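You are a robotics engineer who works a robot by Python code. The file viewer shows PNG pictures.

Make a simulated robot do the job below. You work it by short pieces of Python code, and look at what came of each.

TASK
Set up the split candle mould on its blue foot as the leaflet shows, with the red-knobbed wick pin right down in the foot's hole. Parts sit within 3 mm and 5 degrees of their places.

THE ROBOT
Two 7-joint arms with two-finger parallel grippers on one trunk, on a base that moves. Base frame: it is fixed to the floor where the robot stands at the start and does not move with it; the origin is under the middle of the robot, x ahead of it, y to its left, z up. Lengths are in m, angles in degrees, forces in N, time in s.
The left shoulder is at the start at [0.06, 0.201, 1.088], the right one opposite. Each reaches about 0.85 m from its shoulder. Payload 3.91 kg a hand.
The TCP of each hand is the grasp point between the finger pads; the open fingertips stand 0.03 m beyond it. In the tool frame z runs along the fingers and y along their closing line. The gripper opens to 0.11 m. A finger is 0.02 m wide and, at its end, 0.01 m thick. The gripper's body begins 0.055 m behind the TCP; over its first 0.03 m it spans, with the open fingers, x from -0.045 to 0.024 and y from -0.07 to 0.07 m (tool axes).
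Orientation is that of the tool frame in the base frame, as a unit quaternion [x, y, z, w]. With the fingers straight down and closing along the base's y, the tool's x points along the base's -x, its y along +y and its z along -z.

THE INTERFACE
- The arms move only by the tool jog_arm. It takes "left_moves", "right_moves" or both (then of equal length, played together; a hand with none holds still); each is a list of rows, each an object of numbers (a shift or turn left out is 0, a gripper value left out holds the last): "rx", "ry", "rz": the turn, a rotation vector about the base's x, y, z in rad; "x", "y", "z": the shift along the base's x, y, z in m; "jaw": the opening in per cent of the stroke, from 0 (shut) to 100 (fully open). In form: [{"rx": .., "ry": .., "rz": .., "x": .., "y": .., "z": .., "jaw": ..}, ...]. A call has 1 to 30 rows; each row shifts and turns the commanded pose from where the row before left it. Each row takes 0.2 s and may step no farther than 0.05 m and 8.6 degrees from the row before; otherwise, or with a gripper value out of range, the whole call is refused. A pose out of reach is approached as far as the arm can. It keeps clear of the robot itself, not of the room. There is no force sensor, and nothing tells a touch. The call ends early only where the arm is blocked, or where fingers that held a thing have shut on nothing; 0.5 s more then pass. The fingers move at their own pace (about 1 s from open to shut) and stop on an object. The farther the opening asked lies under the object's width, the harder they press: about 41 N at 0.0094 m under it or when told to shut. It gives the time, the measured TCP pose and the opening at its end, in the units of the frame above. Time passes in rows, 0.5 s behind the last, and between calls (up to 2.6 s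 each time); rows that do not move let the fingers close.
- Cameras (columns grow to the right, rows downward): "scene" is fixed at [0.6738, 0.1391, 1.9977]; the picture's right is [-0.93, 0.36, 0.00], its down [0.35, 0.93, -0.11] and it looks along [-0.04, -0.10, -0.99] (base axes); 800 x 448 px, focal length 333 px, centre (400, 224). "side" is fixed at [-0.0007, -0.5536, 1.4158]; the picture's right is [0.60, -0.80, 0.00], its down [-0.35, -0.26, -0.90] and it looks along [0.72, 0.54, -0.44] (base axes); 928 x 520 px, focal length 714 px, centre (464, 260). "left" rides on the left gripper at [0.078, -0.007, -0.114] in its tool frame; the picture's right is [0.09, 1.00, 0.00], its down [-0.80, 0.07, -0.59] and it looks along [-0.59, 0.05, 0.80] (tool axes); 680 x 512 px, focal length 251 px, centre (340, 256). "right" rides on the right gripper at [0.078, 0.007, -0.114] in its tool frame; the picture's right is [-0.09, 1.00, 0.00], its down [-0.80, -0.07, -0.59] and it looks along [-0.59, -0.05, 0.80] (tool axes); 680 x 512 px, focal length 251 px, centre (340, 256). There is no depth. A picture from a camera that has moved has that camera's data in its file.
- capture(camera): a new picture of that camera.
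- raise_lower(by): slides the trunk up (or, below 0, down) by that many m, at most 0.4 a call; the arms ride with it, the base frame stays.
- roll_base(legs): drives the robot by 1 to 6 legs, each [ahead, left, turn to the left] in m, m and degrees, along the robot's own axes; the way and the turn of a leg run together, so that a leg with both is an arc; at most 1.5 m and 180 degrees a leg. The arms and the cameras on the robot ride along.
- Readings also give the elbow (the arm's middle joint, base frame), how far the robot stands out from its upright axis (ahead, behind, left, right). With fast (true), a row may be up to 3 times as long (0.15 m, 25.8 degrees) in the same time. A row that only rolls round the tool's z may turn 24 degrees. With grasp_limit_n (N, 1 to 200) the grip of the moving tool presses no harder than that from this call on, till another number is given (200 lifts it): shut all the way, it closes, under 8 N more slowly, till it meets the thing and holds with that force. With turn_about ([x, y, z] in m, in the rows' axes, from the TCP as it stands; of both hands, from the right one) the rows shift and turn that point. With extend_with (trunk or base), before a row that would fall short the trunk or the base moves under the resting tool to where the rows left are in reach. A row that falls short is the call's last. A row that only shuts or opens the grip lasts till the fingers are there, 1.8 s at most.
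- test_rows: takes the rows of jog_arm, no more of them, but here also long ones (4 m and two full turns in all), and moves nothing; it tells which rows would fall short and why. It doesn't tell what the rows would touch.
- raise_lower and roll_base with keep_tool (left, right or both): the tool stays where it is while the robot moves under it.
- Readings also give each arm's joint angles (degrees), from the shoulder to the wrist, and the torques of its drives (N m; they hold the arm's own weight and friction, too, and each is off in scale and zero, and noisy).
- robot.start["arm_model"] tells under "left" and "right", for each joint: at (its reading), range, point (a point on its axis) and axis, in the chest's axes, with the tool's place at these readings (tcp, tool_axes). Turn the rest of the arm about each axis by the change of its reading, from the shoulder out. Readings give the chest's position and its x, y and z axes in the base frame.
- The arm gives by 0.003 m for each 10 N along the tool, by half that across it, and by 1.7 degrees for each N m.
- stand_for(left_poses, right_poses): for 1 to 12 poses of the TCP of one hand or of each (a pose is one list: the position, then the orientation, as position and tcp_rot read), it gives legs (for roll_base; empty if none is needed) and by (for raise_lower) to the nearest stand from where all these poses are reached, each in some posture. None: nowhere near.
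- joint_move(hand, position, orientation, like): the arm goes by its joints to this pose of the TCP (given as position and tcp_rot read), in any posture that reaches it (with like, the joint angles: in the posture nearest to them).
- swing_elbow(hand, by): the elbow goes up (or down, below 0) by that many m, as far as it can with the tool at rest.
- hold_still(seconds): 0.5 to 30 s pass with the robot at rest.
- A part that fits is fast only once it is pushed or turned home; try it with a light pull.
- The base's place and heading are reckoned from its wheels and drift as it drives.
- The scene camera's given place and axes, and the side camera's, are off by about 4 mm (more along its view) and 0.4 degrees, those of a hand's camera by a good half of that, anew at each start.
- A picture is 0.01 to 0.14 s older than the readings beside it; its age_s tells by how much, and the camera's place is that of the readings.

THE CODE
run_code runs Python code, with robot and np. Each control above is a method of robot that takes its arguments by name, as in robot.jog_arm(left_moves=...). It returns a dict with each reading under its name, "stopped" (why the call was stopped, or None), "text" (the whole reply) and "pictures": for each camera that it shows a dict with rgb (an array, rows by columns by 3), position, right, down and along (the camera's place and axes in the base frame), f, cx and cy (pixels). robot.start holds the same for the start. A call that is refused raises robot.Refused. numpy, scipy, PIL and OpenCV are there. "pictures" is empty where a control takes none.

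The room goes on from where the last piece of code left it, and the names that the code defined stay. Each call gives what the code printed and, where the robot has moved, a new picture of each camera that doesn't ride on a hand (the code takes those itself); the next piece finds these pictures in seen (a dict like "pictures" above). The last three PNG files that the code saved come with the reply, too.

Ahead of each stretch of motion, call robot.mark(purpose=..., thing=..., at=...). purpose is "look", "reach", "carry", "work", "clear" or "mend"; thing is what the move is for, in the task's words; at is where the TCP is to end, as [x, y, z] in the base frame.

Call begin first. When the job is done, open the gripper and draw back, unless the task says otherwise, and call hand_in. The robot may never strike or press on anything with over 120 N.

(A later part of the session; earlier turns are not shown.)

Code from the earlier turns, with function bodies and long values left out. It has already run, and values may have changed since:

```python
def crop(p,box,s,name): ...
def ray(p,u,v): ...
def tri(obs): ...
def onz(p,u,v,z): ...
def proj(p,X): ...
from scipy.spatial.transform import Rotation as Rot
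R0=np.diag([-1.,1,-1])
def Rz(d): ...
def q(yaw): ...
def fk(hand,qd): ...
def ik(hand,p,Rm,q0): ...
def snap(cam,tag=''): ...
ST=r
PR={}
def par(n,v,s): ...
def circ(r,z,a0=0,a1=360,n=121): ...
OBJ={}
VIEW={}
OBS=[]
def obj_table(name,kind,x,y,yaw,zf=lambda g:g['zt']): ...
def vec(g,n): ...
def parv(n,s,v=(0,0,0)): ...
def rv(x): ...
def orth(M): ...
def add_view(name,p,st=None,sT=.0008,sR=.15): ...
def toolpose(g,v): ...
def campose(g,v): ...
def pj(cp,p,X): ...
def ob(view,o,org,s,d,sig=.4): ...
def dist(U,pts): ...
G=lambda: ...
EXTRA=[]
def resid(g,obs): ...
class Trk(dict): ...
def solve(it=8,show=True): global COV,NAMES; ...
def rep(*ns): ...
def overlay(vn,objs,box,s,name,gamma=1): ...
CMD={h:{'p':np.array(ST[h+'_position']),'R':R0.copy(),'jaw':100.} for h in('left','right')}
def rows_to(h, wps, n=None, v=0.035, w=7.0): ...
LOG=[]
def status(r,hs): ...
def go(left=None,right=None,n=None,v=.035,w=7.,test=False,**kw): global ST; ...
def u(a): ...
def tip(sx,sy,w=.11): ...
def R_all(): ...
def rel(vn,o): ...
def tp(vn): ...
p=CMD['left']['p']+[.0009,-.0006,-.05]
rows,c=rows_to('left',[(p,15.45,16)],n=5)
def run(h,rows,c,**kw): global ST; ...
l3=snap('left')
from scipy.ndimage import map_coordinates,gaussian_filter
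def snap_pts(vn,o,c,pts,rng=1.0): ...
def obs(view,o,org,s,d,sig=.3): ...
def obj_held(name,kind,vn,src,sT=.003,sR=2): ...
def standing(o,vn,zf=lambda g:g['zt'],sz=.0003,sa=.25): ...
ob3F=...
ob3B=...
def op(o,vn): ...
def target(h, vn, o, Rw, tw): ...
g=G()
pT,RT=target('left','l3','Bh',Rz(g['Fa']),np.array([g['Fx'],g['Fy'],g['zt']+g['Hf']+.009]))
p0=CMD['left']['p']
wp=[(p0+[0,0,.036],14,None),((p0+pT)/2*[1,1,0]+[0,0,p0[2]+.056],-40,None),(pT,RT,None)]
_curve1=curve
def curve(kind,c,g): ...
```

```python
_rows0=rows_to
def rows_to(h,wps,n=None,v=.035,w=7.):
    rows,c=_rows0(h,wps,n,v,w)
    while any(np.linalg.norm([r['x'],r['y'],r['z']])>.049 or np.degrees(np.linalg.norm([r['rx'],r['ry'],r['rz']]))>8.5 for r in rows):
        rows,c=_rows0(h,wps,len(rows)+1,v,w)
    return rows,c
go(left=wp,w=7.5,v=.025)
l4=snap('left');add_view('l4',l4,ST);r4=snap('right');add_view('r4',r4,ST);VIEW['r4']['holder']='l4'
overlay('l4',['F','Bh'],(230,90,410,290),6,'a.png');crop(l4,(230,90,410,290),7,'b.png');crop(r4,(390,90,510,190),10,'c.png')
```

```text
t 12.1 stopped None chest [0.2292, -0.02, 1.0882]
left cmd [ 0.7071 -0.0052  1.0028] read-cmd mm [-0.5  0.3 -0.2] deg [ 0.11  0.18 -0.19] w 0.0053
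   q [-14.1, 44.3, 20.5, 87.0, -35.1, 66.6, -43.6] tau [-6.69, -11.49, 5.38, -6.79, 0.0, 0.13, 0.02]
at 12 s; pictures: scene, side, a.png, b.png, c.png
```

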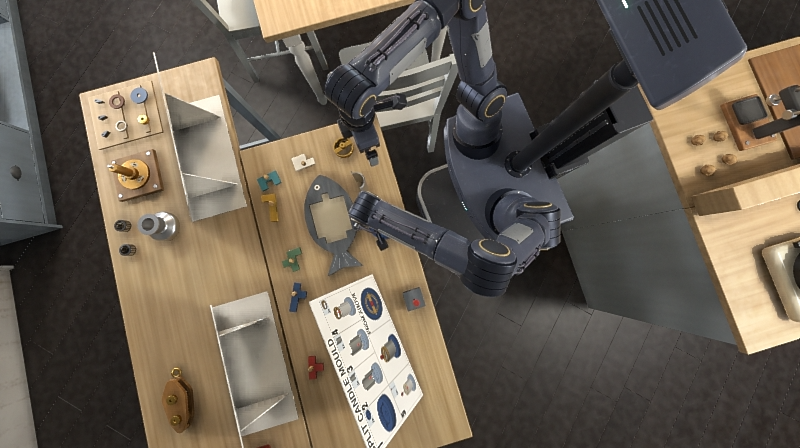

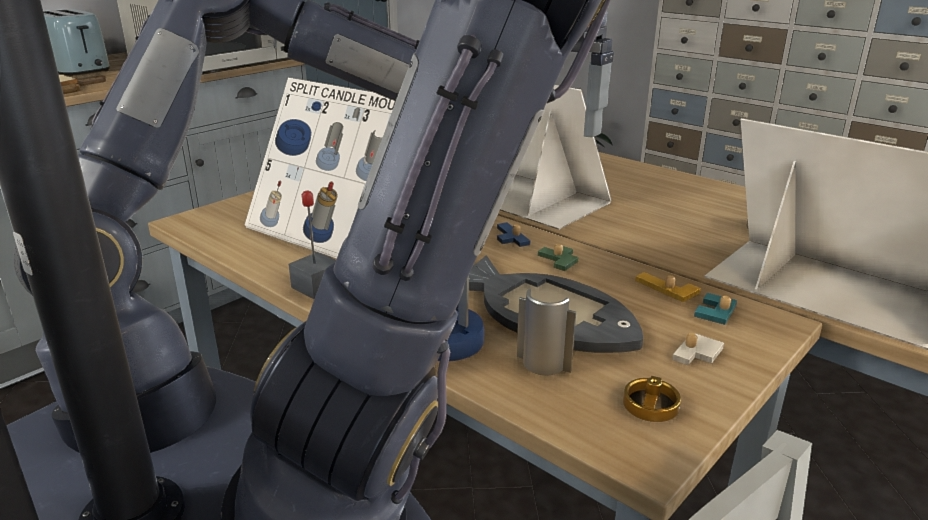

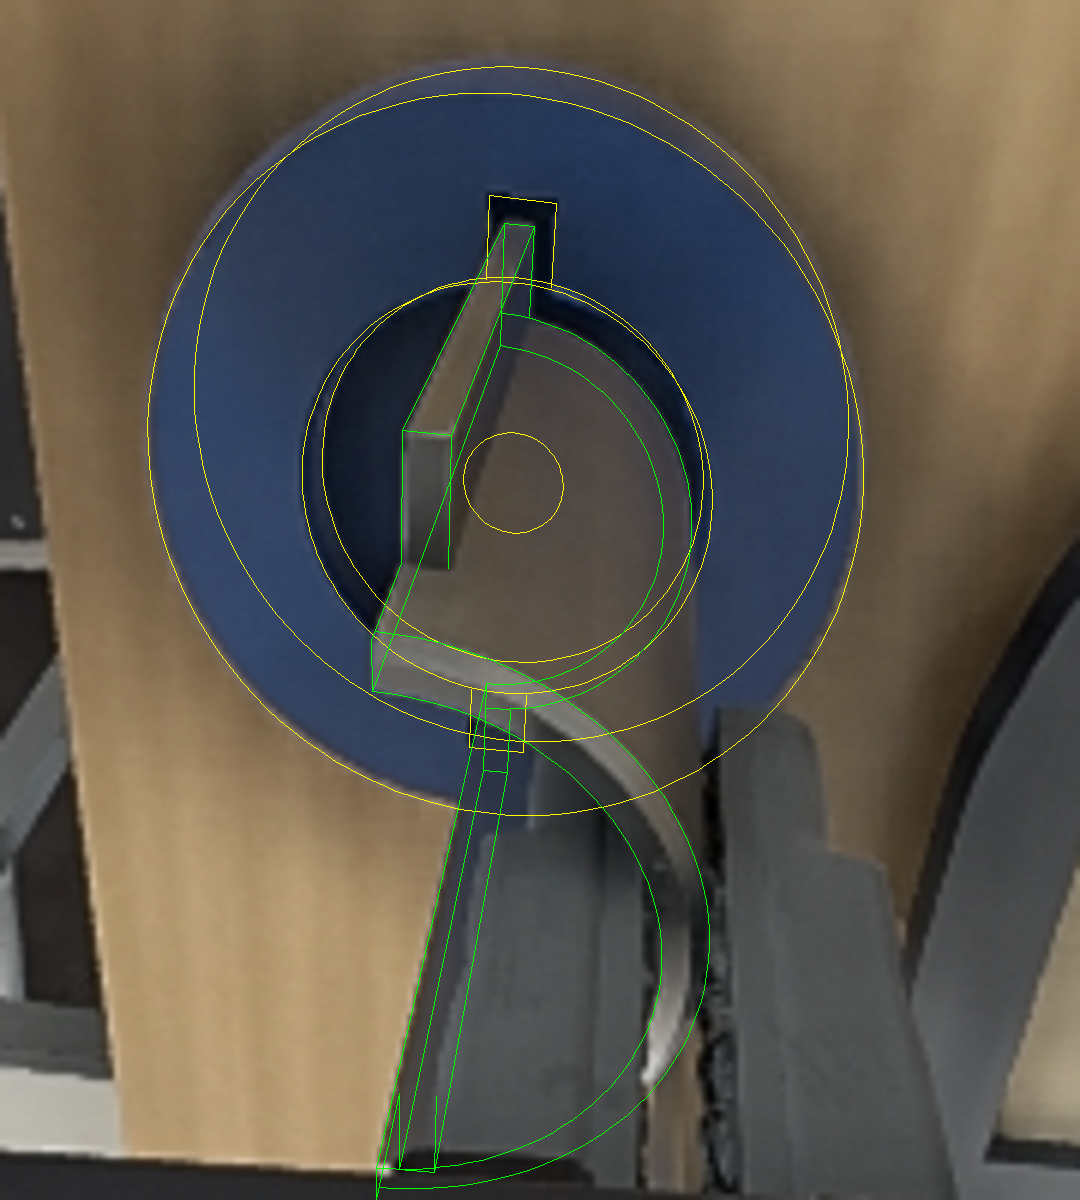

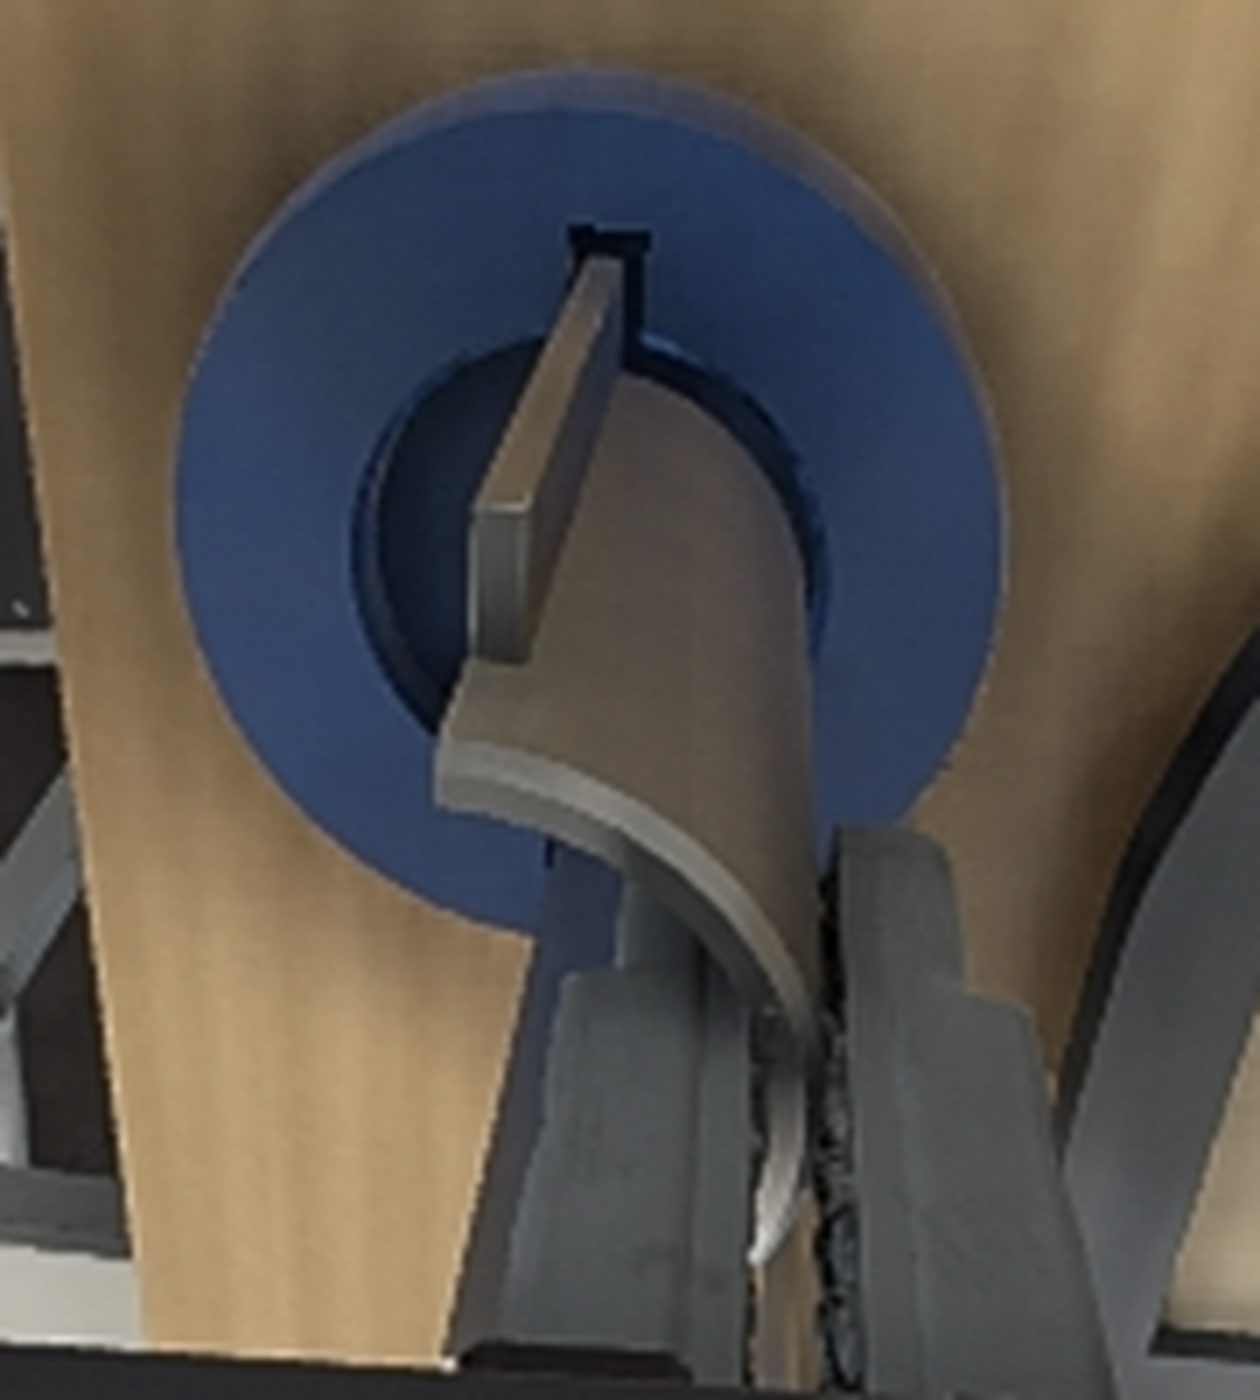

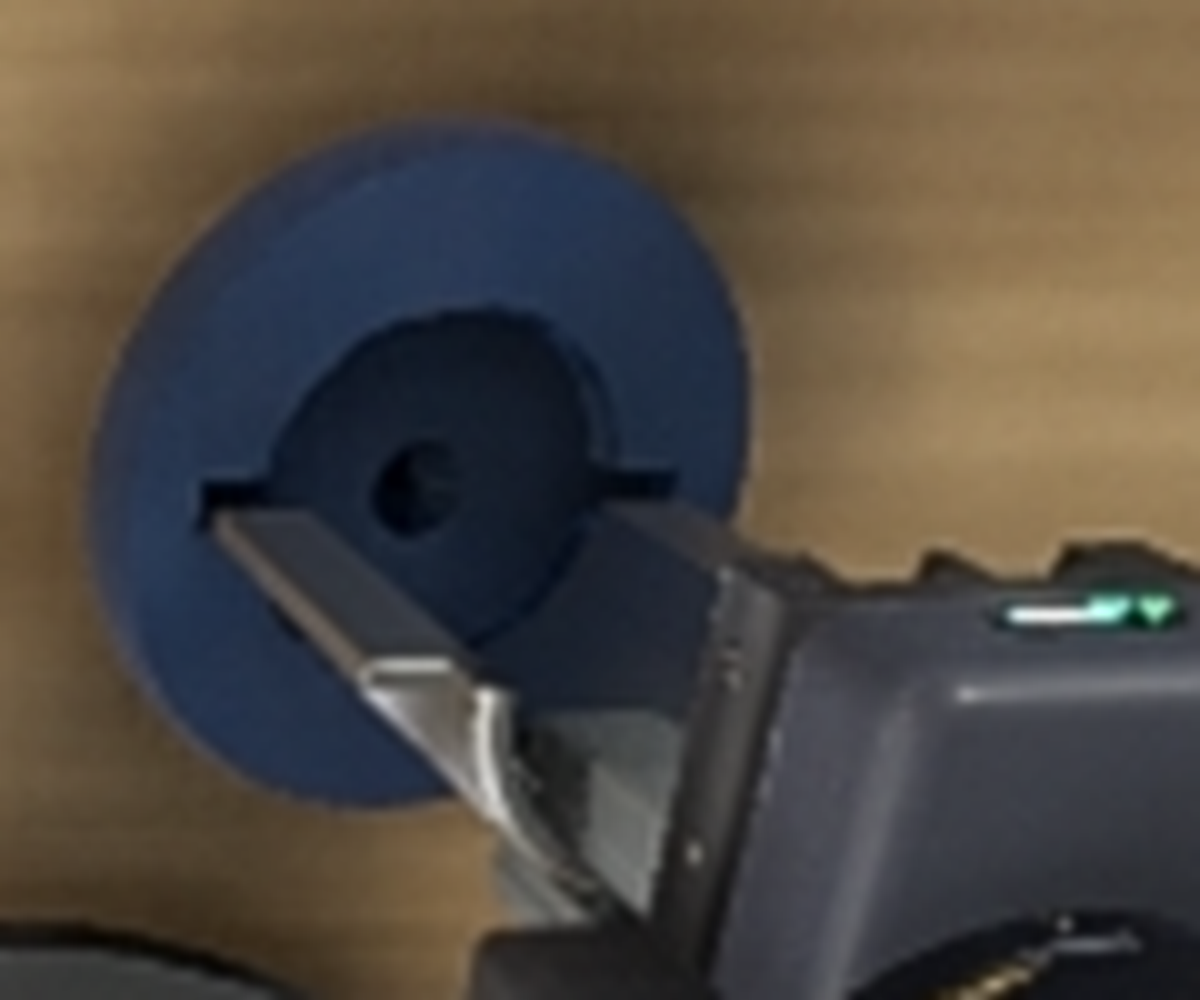

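```python
def sil(r,z0,z1,side):
    def f(g,c):
        R=g[r] if isinstance(r,str) else r;d=np.hypot(c[0],c[1]);a=np.arctan2(c[1],c[0])+side*np.arccos(R/d)
        return np.array([[R*np.cos(a),R*np.sin(a),z0],[R*np.cos(a),R*np.sin(a),z1]])
    return f
obs('l4','F',(230,90),7,{'top':[(215,320),(176,450),(180,580),(220,710),(300,828),(400,900),(490,932),(950,770),(992,660),(1007,530),(985,390),(450,128),(570,107),(700,132)],'bot':[(430,102),(520,72),(620,68),(740,102),(840,170)],
'ch':[(500,340),(430,375),(375,450),(350,550),(365,640),(410,715),(690,350),(760,410),(810,490),(830,580)],'s-+':(569,224),'s++':(652,233),'e++':[(645,280),(642,320)],'s--':(545,868),'e--':[(545,850)]})
obs('l4','Bh',(230,90),7,{'to':[(500,747),(580,772),(660,820),(740,895)],'ti':[(490,816),(560,841),(640,888)],'fts+':(473,503),'ftb+':(528,506),'frs+':(471,659),'tis+':(436,806),'tos+':(436,741),'fbb+':(623,259),'fbs+':(590,254),'bo':[(660,385),(720,420),(770,480),(798,550)],
'fts_frs+':[(471,540),(470,620)],'tis_bis-':[(528,970),(506,1080),(483,1190),(457,1300)],'fts_fbs+':[(560,315),(530,380),(495,455)],sil('Ro',0,.1,-1):[(808,660),(813,760)]})
obs('r4','F',(390,90),10,{'top':[(140,660),(200,748),(280,795),(370,808),(748,460),(748,340),(700,235),(600,160)],'bot':[(440,119),(330,143),(220,218),(130,335),(88,480)],'s--':(203,480),'s-+':(678,473),'s+-':(194,530),'hole':[(372,490),(422,440),(462,482),(410,536)]},.45)
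obs('r4','Bh',(390,90),10,{'fbs-':(217,511),'bis-':(305,511),'fts-':(365,659),'ftb-':(362,688),'frs-':(452,659),'fbs+':(683,502),'bis+':(600,505),'tis-':(516,692),'tis_bis-':[(350,552),(420,612)],'fbb_ftb-':[(250,573),(320,648)],'fbs_bis-':[(240,510),(280,510)]},.45)
solve();R_all();tp('l4');op('Bh','l4');op('F','l4')
def diff(o,vn,ref='F'):
    g=G()
    def f(g):
        R,t=OBJ[o][1](g,VIEW[vn]);Rf,tf=OBJ[ref][1](g,VIEW[vn]);R=Rf.T@R;return np.r_[Rf.T@(t-tf)*1e3,np.degrees(np.arctan2(R[1,0],R[0,0])),np.degrees(R[:2,2])]
    y=f(g);J=np.zeros((6,len(NAMES)))
    for i,n in enumerate(NAMES):
        g2=dict(g);h=PR[n][2]*1e-4;g2[n]+=h;J[:,i]=(f(g2)-y)/h
    print(o,'in',ref,'mm/yaw/lean',y.round(2),'+-',np.sqrt(np.diag(J@COV@J.T)).round(2))
diff('Bh','l4')
```

```text
rms 0.8620500660246152
  big ('l1', 'F', 'bot') [-0.1  0.1 -1.4 -1.9]
  big ('sd', 'G', 'bo') [-0.   0.5 -0.5 -1.5 -1.7]
  big ('l2', 'F', 'top') [ 0.7  0.  -0.1 -0.1  0.1 -0.2 -0.1 -0.1  0.9 -0.2 -0.2 -0.2  1.3]
  big ('l2', 'F', 'bot') [-1.4 -0.1  0.   0.2]
  big ('l3', 'F', 'top') [-0.3  0.   0.  -0.2 -0.  -0.4 -0.2 -0.3 -0.2  1.4  1.1 -0.5]
  big ('l3', 'F', 'bot') [ 1.5 -0.   0.   0. ]
  big ('l3', 'F', 'floor') [-0.3  0.8 -0.3  0.6]
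  big ('l4', 'F', 'top') [ 0.5 -0.5 -0.6  0.4  1.4  1.1 -0.6  0.9 -0.6 -0.5  1.7 -0.2 -0.3 -0.2]
  big ('l4', 'F', 'bot') [ 0.3  0.3 -0.   0.2 -0.9]
  big ('l4', 'Bh', 'to') [ 0.2  0.1  0.1 -0.9]
zt=0.8626(0.0012)  Rf=0.0527(0.0001)  Hf=0.0273(0.0003)  Rc=0.0305(0.0001)  Rp=0.0293(0.0002)  Hp=0.0175(0.0004)  sw=0.0045(0.0001)  Rs=0.0408(0.0001)  Rh=0.0077(0.0001)
Ro=0.0287(0.0001)  Ri=0.0246(0.0001)  H=0.1085(0.0005)  Hfl=0.0927(0.0005)  Rfl=0.0396(0.0001)  tf=0.0038(0.0001)  cz=0.0017(0.0002)
Fx=0.6812(0.0005)  Fy=-0.0030(0.0004)  Fa=-4.3399(0.1541)  Bx=0.6725(0.0005)  By=0.0800(0.0004)  Ba=105.4806(0.2545)
leftT0=-0.0007(0.0004)  leftT1=-0.0015(0.0003)  leftT2=0.0023(0.0008)  leftR0=0.1678(0.0948)  leftR1=-0.0658(0.1047)  leftR2=0.1961(0.1119)  fw=0.0098(0.0001)  fl=0.0301(0.0006)  fo=0.0011(0.0002)
tool est [ 0.7058 -0.0066  1.0018] yaw,tilts [-92.7724   0.0042   0.5744]
Bh pos [ 0.6799 -0.0033  0.8996] yaw -4.07 lean [-0.09 -0.31]
F pos [ 0.6812 -0.003   0.8626] yaw -4.34 lean [ 0. -0.]
Bh in F mm/yaw/lean [-1.21 -0.37 37.07  0.27 -0.07 -0.31] +- [0.12 0.16 0.42 0.17 0.15 0.14]
at 12 s; pictures: none, as the robot has not moved
```

```python
def Fp(x,y,z):
    g=G();R,t=OBJ['F'][1](g,None);return t+R@np.array([x,y,z])
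def reuse(src,dst,o,rng=1.5,only=None):
    # carry the edge points of view src over to view dst by the model, then snap them to the edges
    g=G();new=[]
    for vn,oo,c,pts,sig in OBS:
        if vn!=src or oo!=o or callable(c) or (only and c not in only):continue
        X=curve(OBJ[o][0],c,g)
        if len(X)==1:continue
        Us=[]
        for n in(src,dst):
            v=VIEW[n];R,t=OBJ[o][1](g,v);Us.append(pj(campose(g,v),v['p'],X@R.T+t))
        U,V=Us;a=U[:-1];d=U[1:]-a;out=[]
        for p in pts:
            tt=np.clip(((p-a)*d).sum(1)/((d*d).sum(1)+1e-12),0,1);e=p-a-tt[:,None]*d;i=np.linalg.norm(e,axis=1).argmin();out.append(V[i]+tt[i]*(V[i+1]-V[i])+e[i])
        new.append((dst,o,c,snap_pts(dst,o,c,np.array(out),rng),sig))
    OBS[:]=[x for x in OBS if not(x[0]==dst and x[1]==o)]+new
g=G();pT,RT=target('left','l4','Bh',Rz(g['Fa']),Fp(-.0001,0,g['Hf']+.002))
go(left=[(pT,RT,None)],n=3)
l5=snap('left');add_view('l5',l5,ST)
for rg in(2.5,1.2):reuse('l4','l5','F',rg);reuse('l4','l5','Bh',1);solve(show=False)
tp('l5');diff('Bh','l5');overlay('l5',['F','Bh'],(240,90,390,240),8,'a.png',.7)
```

```text
t 13.2 stopped None chest [0.2291, -0.0199, 1.0882]
left cmd [ 0.7084 -0.0044  0.995 ] read-cmd mm [-2.8  0.6  0.7] deg [ 0.25  0.1  -0.16] w 0.0053
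   q [-13.7, 44.8, 20.3, 87.6, -35.4, 65.3, -43.8] tau [-6.51, -11.87, 4.78, -6.56, 0.07, 0.05, 0.04]
tool est [ 0.7057 -0.0055  0.9949] yaw,tilts [-92.9674  -0.0377   0.1763]
Bh in F mm/yaw/lean [-0.8   0.14 29.97  0.12 -0.19  0.08] +- [0.12 0.18 0.45 0.18 0.17 0.17]
at 13 s; pictures: scene, side, a.png
```

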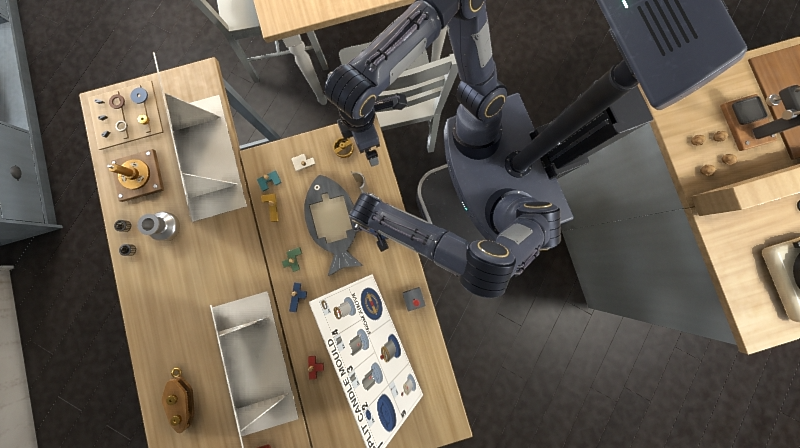

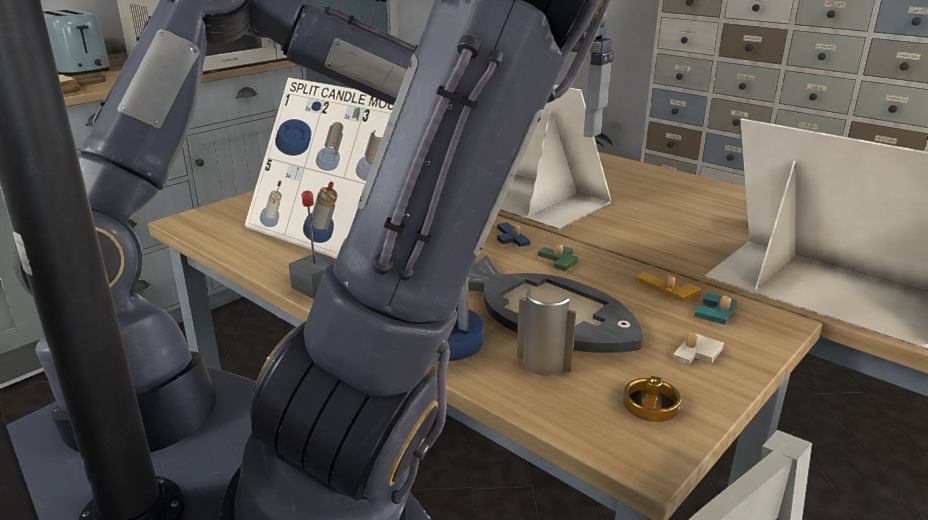

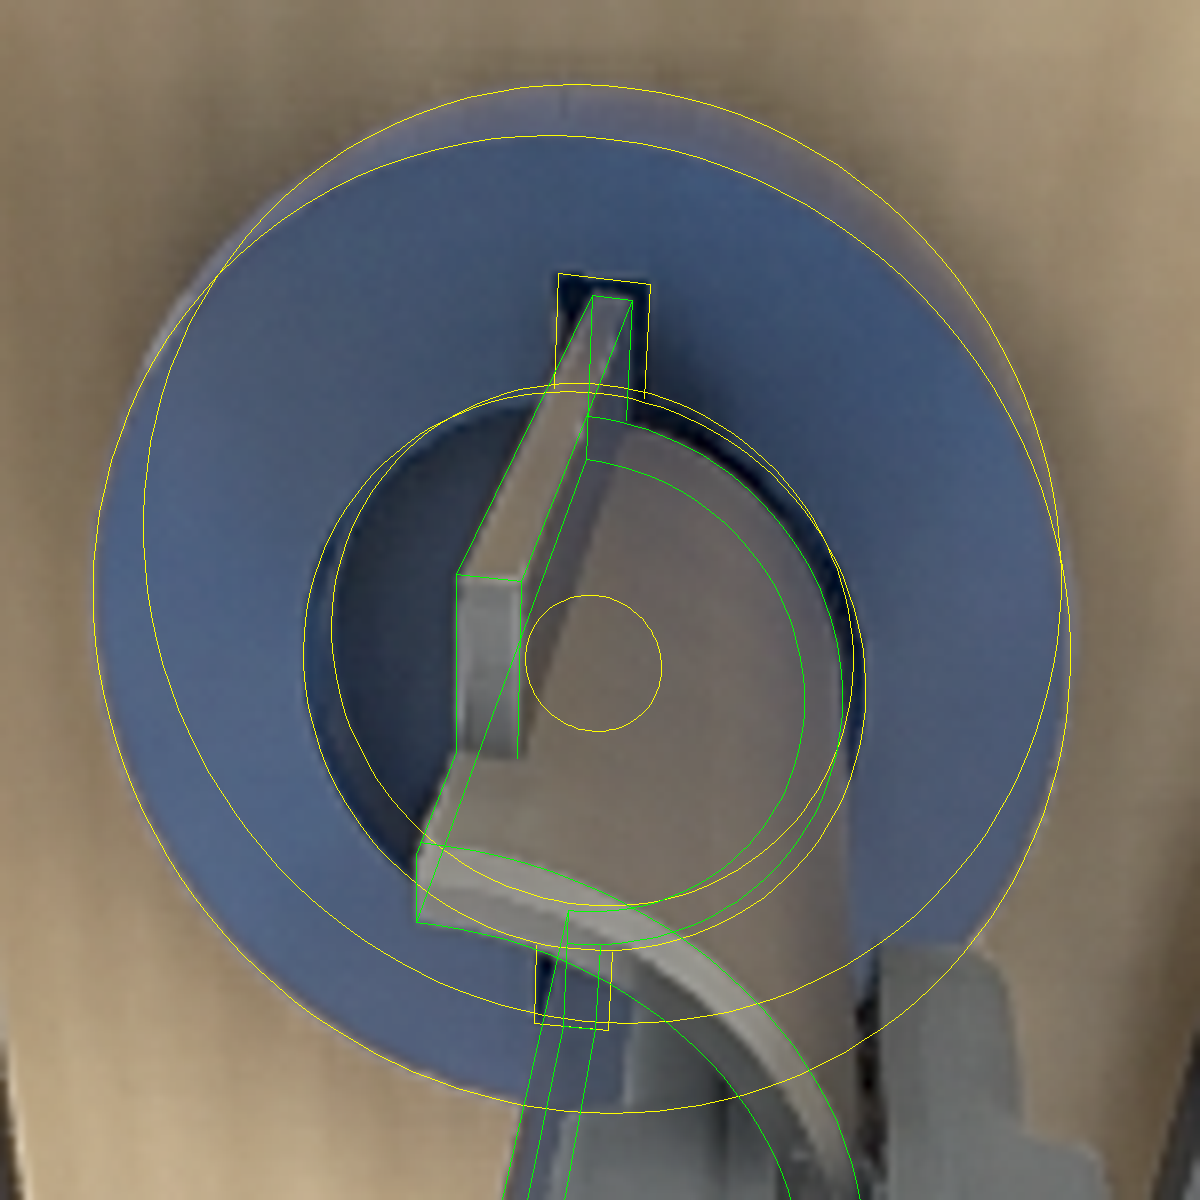

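```python
g=G();ex=u(g['Fa']);ey=u(g['Fa']+90);ez=np.array([0,0,1.]);p0=CMD['left']['p']
go(left=[(p0+.0003*ex-.005*ez-.0001*ey,None,None),(p0+.0012*ex-.0123*ez-.0001*ey,None,None)],n=6)
l6=snap('left');add_view('l6',l6,ST)
for rg in(2.5,1.2):reuse('l4','l6','F',rg);reuse('l4','l6','Bh',1,only=['to','ti','fts_frs+','tis_bis-','fts_fbs+']);solve(show=False)
tp('l6');diff('Bh','l6');overlay('l6',['F','Bh'],(240,90,390,240),8,'a.png',.7)
r6=snap('right');crop(r6,(390,90,510,190),10,'c.png')
```

```text
t 14.6 stopped None chest [0.2292, -0.0201, 1.0881]
left cmd [ 0.7096 -0.0046  0.9827] read-cmd mm [-2.6 -0.7  0.1] deg [ 0.25  0.1  -0.16] w 0.0053
   q [-13.6, 45.9, 19.8, 88.1, -36.0, 63.7, -43.3] tau [-6.3, -11.72, 4.99, -6.07, -0.02, -0.09, 0.03]
tool est [ 0.7062 -0.0061  0.9831] yaw,tilts [-93.0908  -0.0691   0.4099]
Bh in F mm/yaw/lean [-0.12 -0.07 18.23 -0.03 -0.25 -0.18] +- [0.11 0.17 0.43 0.17 0.17 0.17]
at 15 s; pictures: scene, side, a.png, c.png
```

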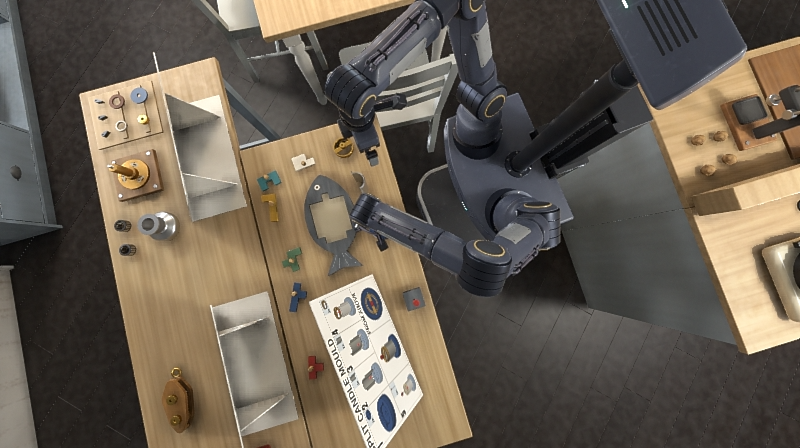

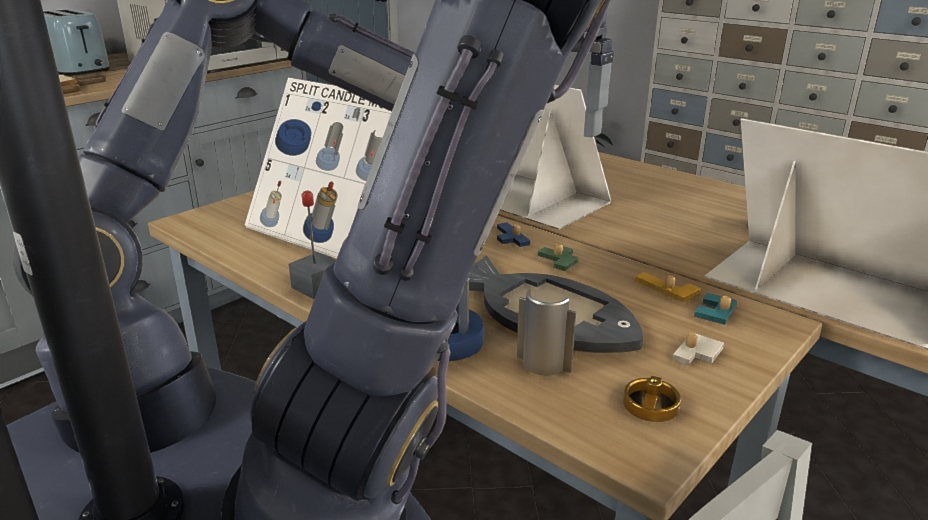

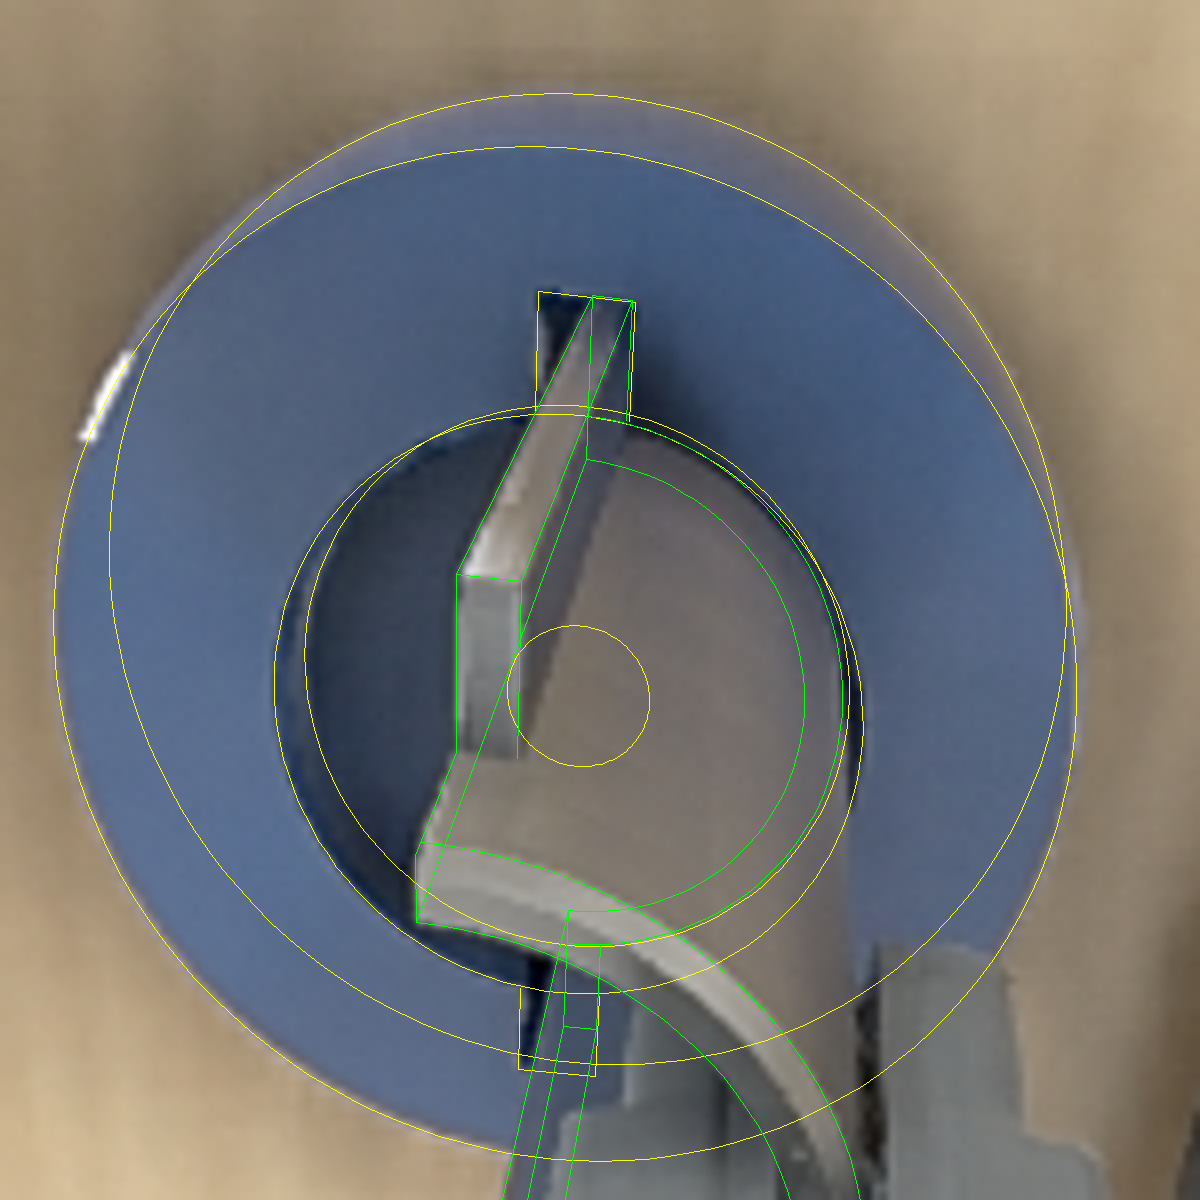

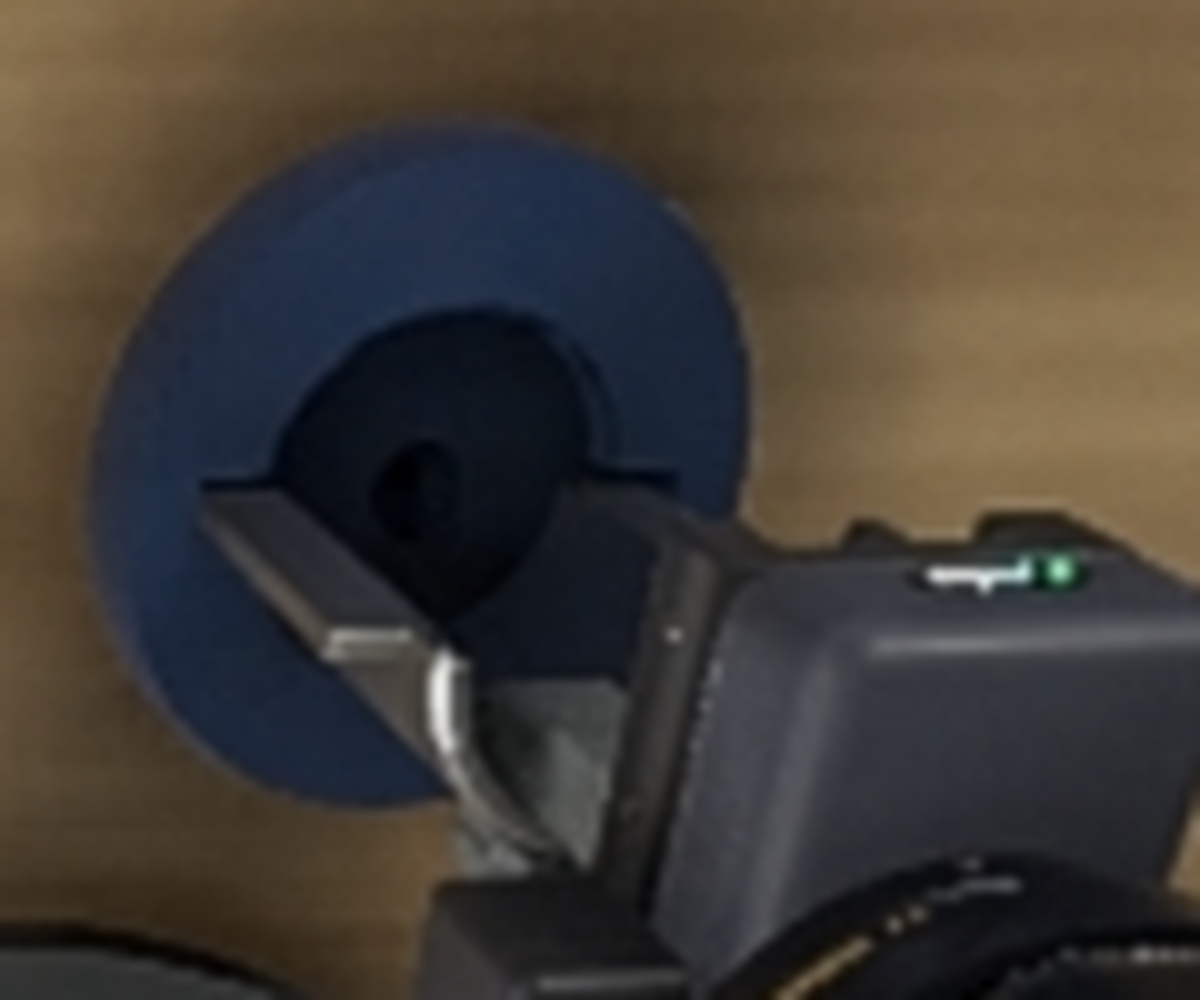

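```python
p0=CMD['left']['p'];pT=p0+.0006*ex-.002*ez
robot.mark(purpose="work",thing="first mould half",at=[float(x) for x in pT])
go(left=[(p0+.0005*ex-.0005*ez,None,None),(pT,None,None)],n=3)
l7=snap('left');add_view('l7',l7,ST)
for rg in(2.5,1.2):reuse('l4','l7','F',rg);reuse('l4','l7','Bh',1,only=['to','ti','fts_frs+','tis_bis-','fts_fbs+']);solve(show=False)
tp('l7');diff('Bh','l6');diff('Bh','l7');rep('Hp');overlay('l7',['F','Bh'],(240,90,390,240),6,'a.png',.7)
```

```text
t 15.5 stopped None chest [0.229, -0.02, 1.0882]
left cmd [ 0.7102 -0.0047  0.9807] read-cmd mm [-3.  -0.4  1.9] deg [ 0.09  0.26 -0.16] w 0.0053
   q [-13.5, 46.0, 19.8, 88.0, -35.9, 63.7, -43.5] tau [-5.52, -9.76, 4.86, -5.14, 0.12, -0.06, -0.05]
tool est [ 0.7063 -0.006   0.9822] yaw,tilts [-93.1801   0.156    0.128 ]
Bh in F mm/yaw/lean [-0.12 -0.07 18.17 -0.04 -0.25 -0.19] +- [0.11 0.17 0.43 0.17 0.16 0.16]
Bh in F mm/yaw/lean [-0.24 -0.39 17.31 -0.14 -0.05  0.11] +- [0.11 0.17 0.43 0.17 0.16 0.16]
Hp=0.0175(0.0003)
at 16 s; pictures: scene, side, a.png
```

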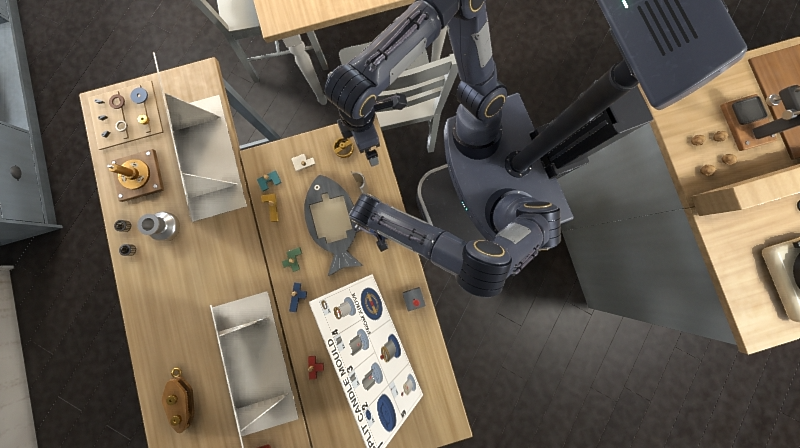

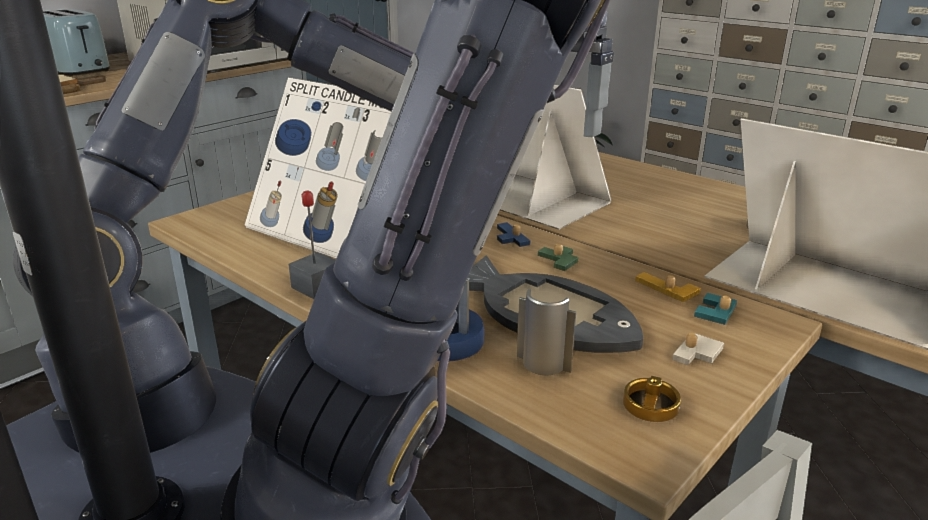

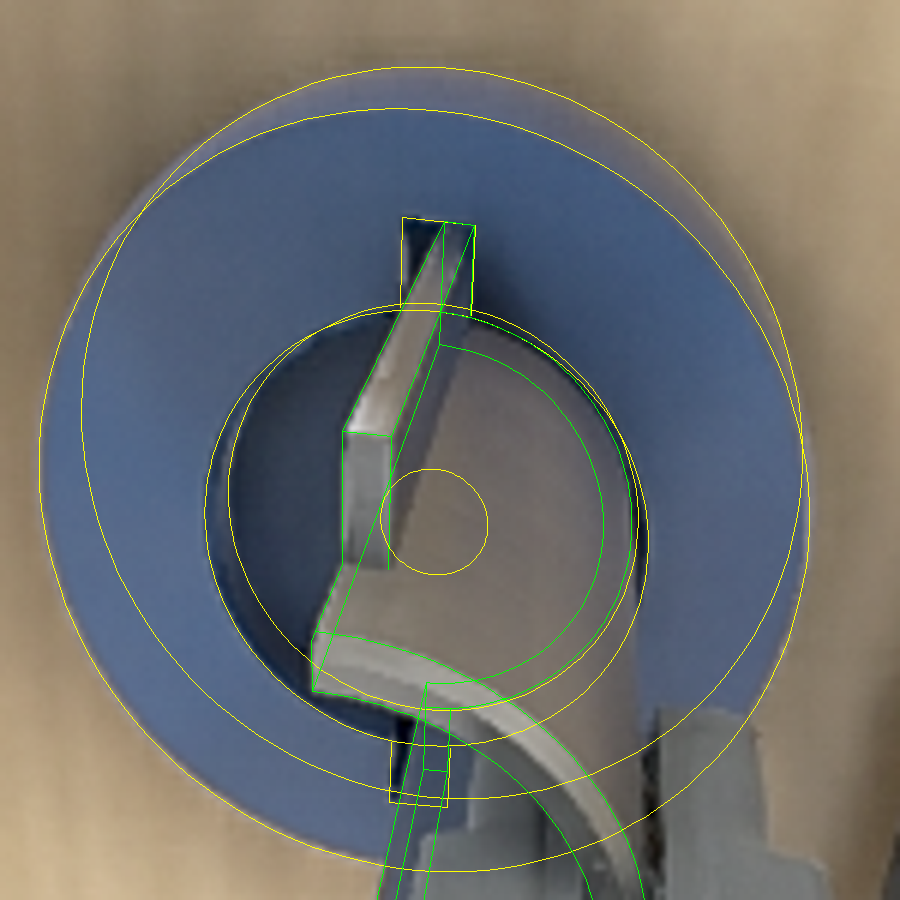

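```python
p0=CMD['left']['p'];pT=p0+.052*ez-.001*ex
robot.mark(purpose="clear",thing="first mould half",at=[float(x) for x in pT])
CMD['left']['jaw']=22.
rows,c=rows_to('left',[(pT,None,None)],n=4)
run('left',[{'jaw':22}]+rows,c)
l8=snap('left');add_view('l8',l8,ST)
g=G();rep('Ax','Ay','Aa');pA=np.array([g['Ax'],g['Ay'],g['zt']+g['H']+.046])+.0257*u(g['Aa'])
robot.mark(purpose="reach",thing="second mould half",at=[float(x) for x in pA-[0,0,.05]])
go(left=[(pT+[-.003,.05,.035],-80,28),([.68,.225,1.115],-20,45)],right=[(pA,g['Aa']-90,32)],w=7.5)
r9=snap('right');add_view('r9',r9,ST);l9=snap('left');add_view('l9',l9,ST)
obj_table('Bp','shell',g['Fx'],g['Fy'],g['Fa'],lambda g:g['zt']+g['Hp'])
overlay('l8',['F','Bp'],(240,80,390,250),7,'a.png',.7);crop(r9,(220,100,400,290),7,'b.png');overlay('l9',['F','Bp','A'],(0,60,400,300),4,'c.png')
```

```text
t 17.4 stopped None chest [0.2292, -0.0201, 1.0881]
left cmd [ 0.7092 -0.0046  1.0327] read-cmd mm [-2.2 -1.  -0.8] deg [ 0.09  0.26 -0.33] w 0.0246
   q [-14.6, 42.1, 21.5, 84.5, -33.2, 70.8, -45.4] tau [-6.34, -11.6, 4.87, -6.39, 0.05, 0.15, 0.04]
Ax=0.7157(0.0005)  Ay=-0.1467(0.0005)  Aa=188.0846(0.4693)
t 22.2 stopped None chest [0.2291, -0.0195, 1.0882]
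left cmd [0.68  0.225 1.115] read-cmd mm [-0.9  1.7  0.4] deg [-0.09  0.13 -0.39] w 0.0496
   q [-1.2, 15.7, 5.4, 91.0, -21.9, 76.7, -7.9] tau [-4.51, -7.91, 3.5, -7.37, 0.03, 0.01, -0.01]
right cmd [ 0.6902 -0.1503  1.0174] read-cmd mm [-2.5  0.1  0.2] deg [-0.48 -0.03  0.1 ] w 0.0344
   q [2.5, 31.9, 25.7, 97.9, -36.1, 65.5, -58.7] tau [-2.72, -18.74, 2.61, -3.78, -0.09, -0.04, -0.06]
at 22 s; pictures: scene, side, a.png, b.png, c.png
```

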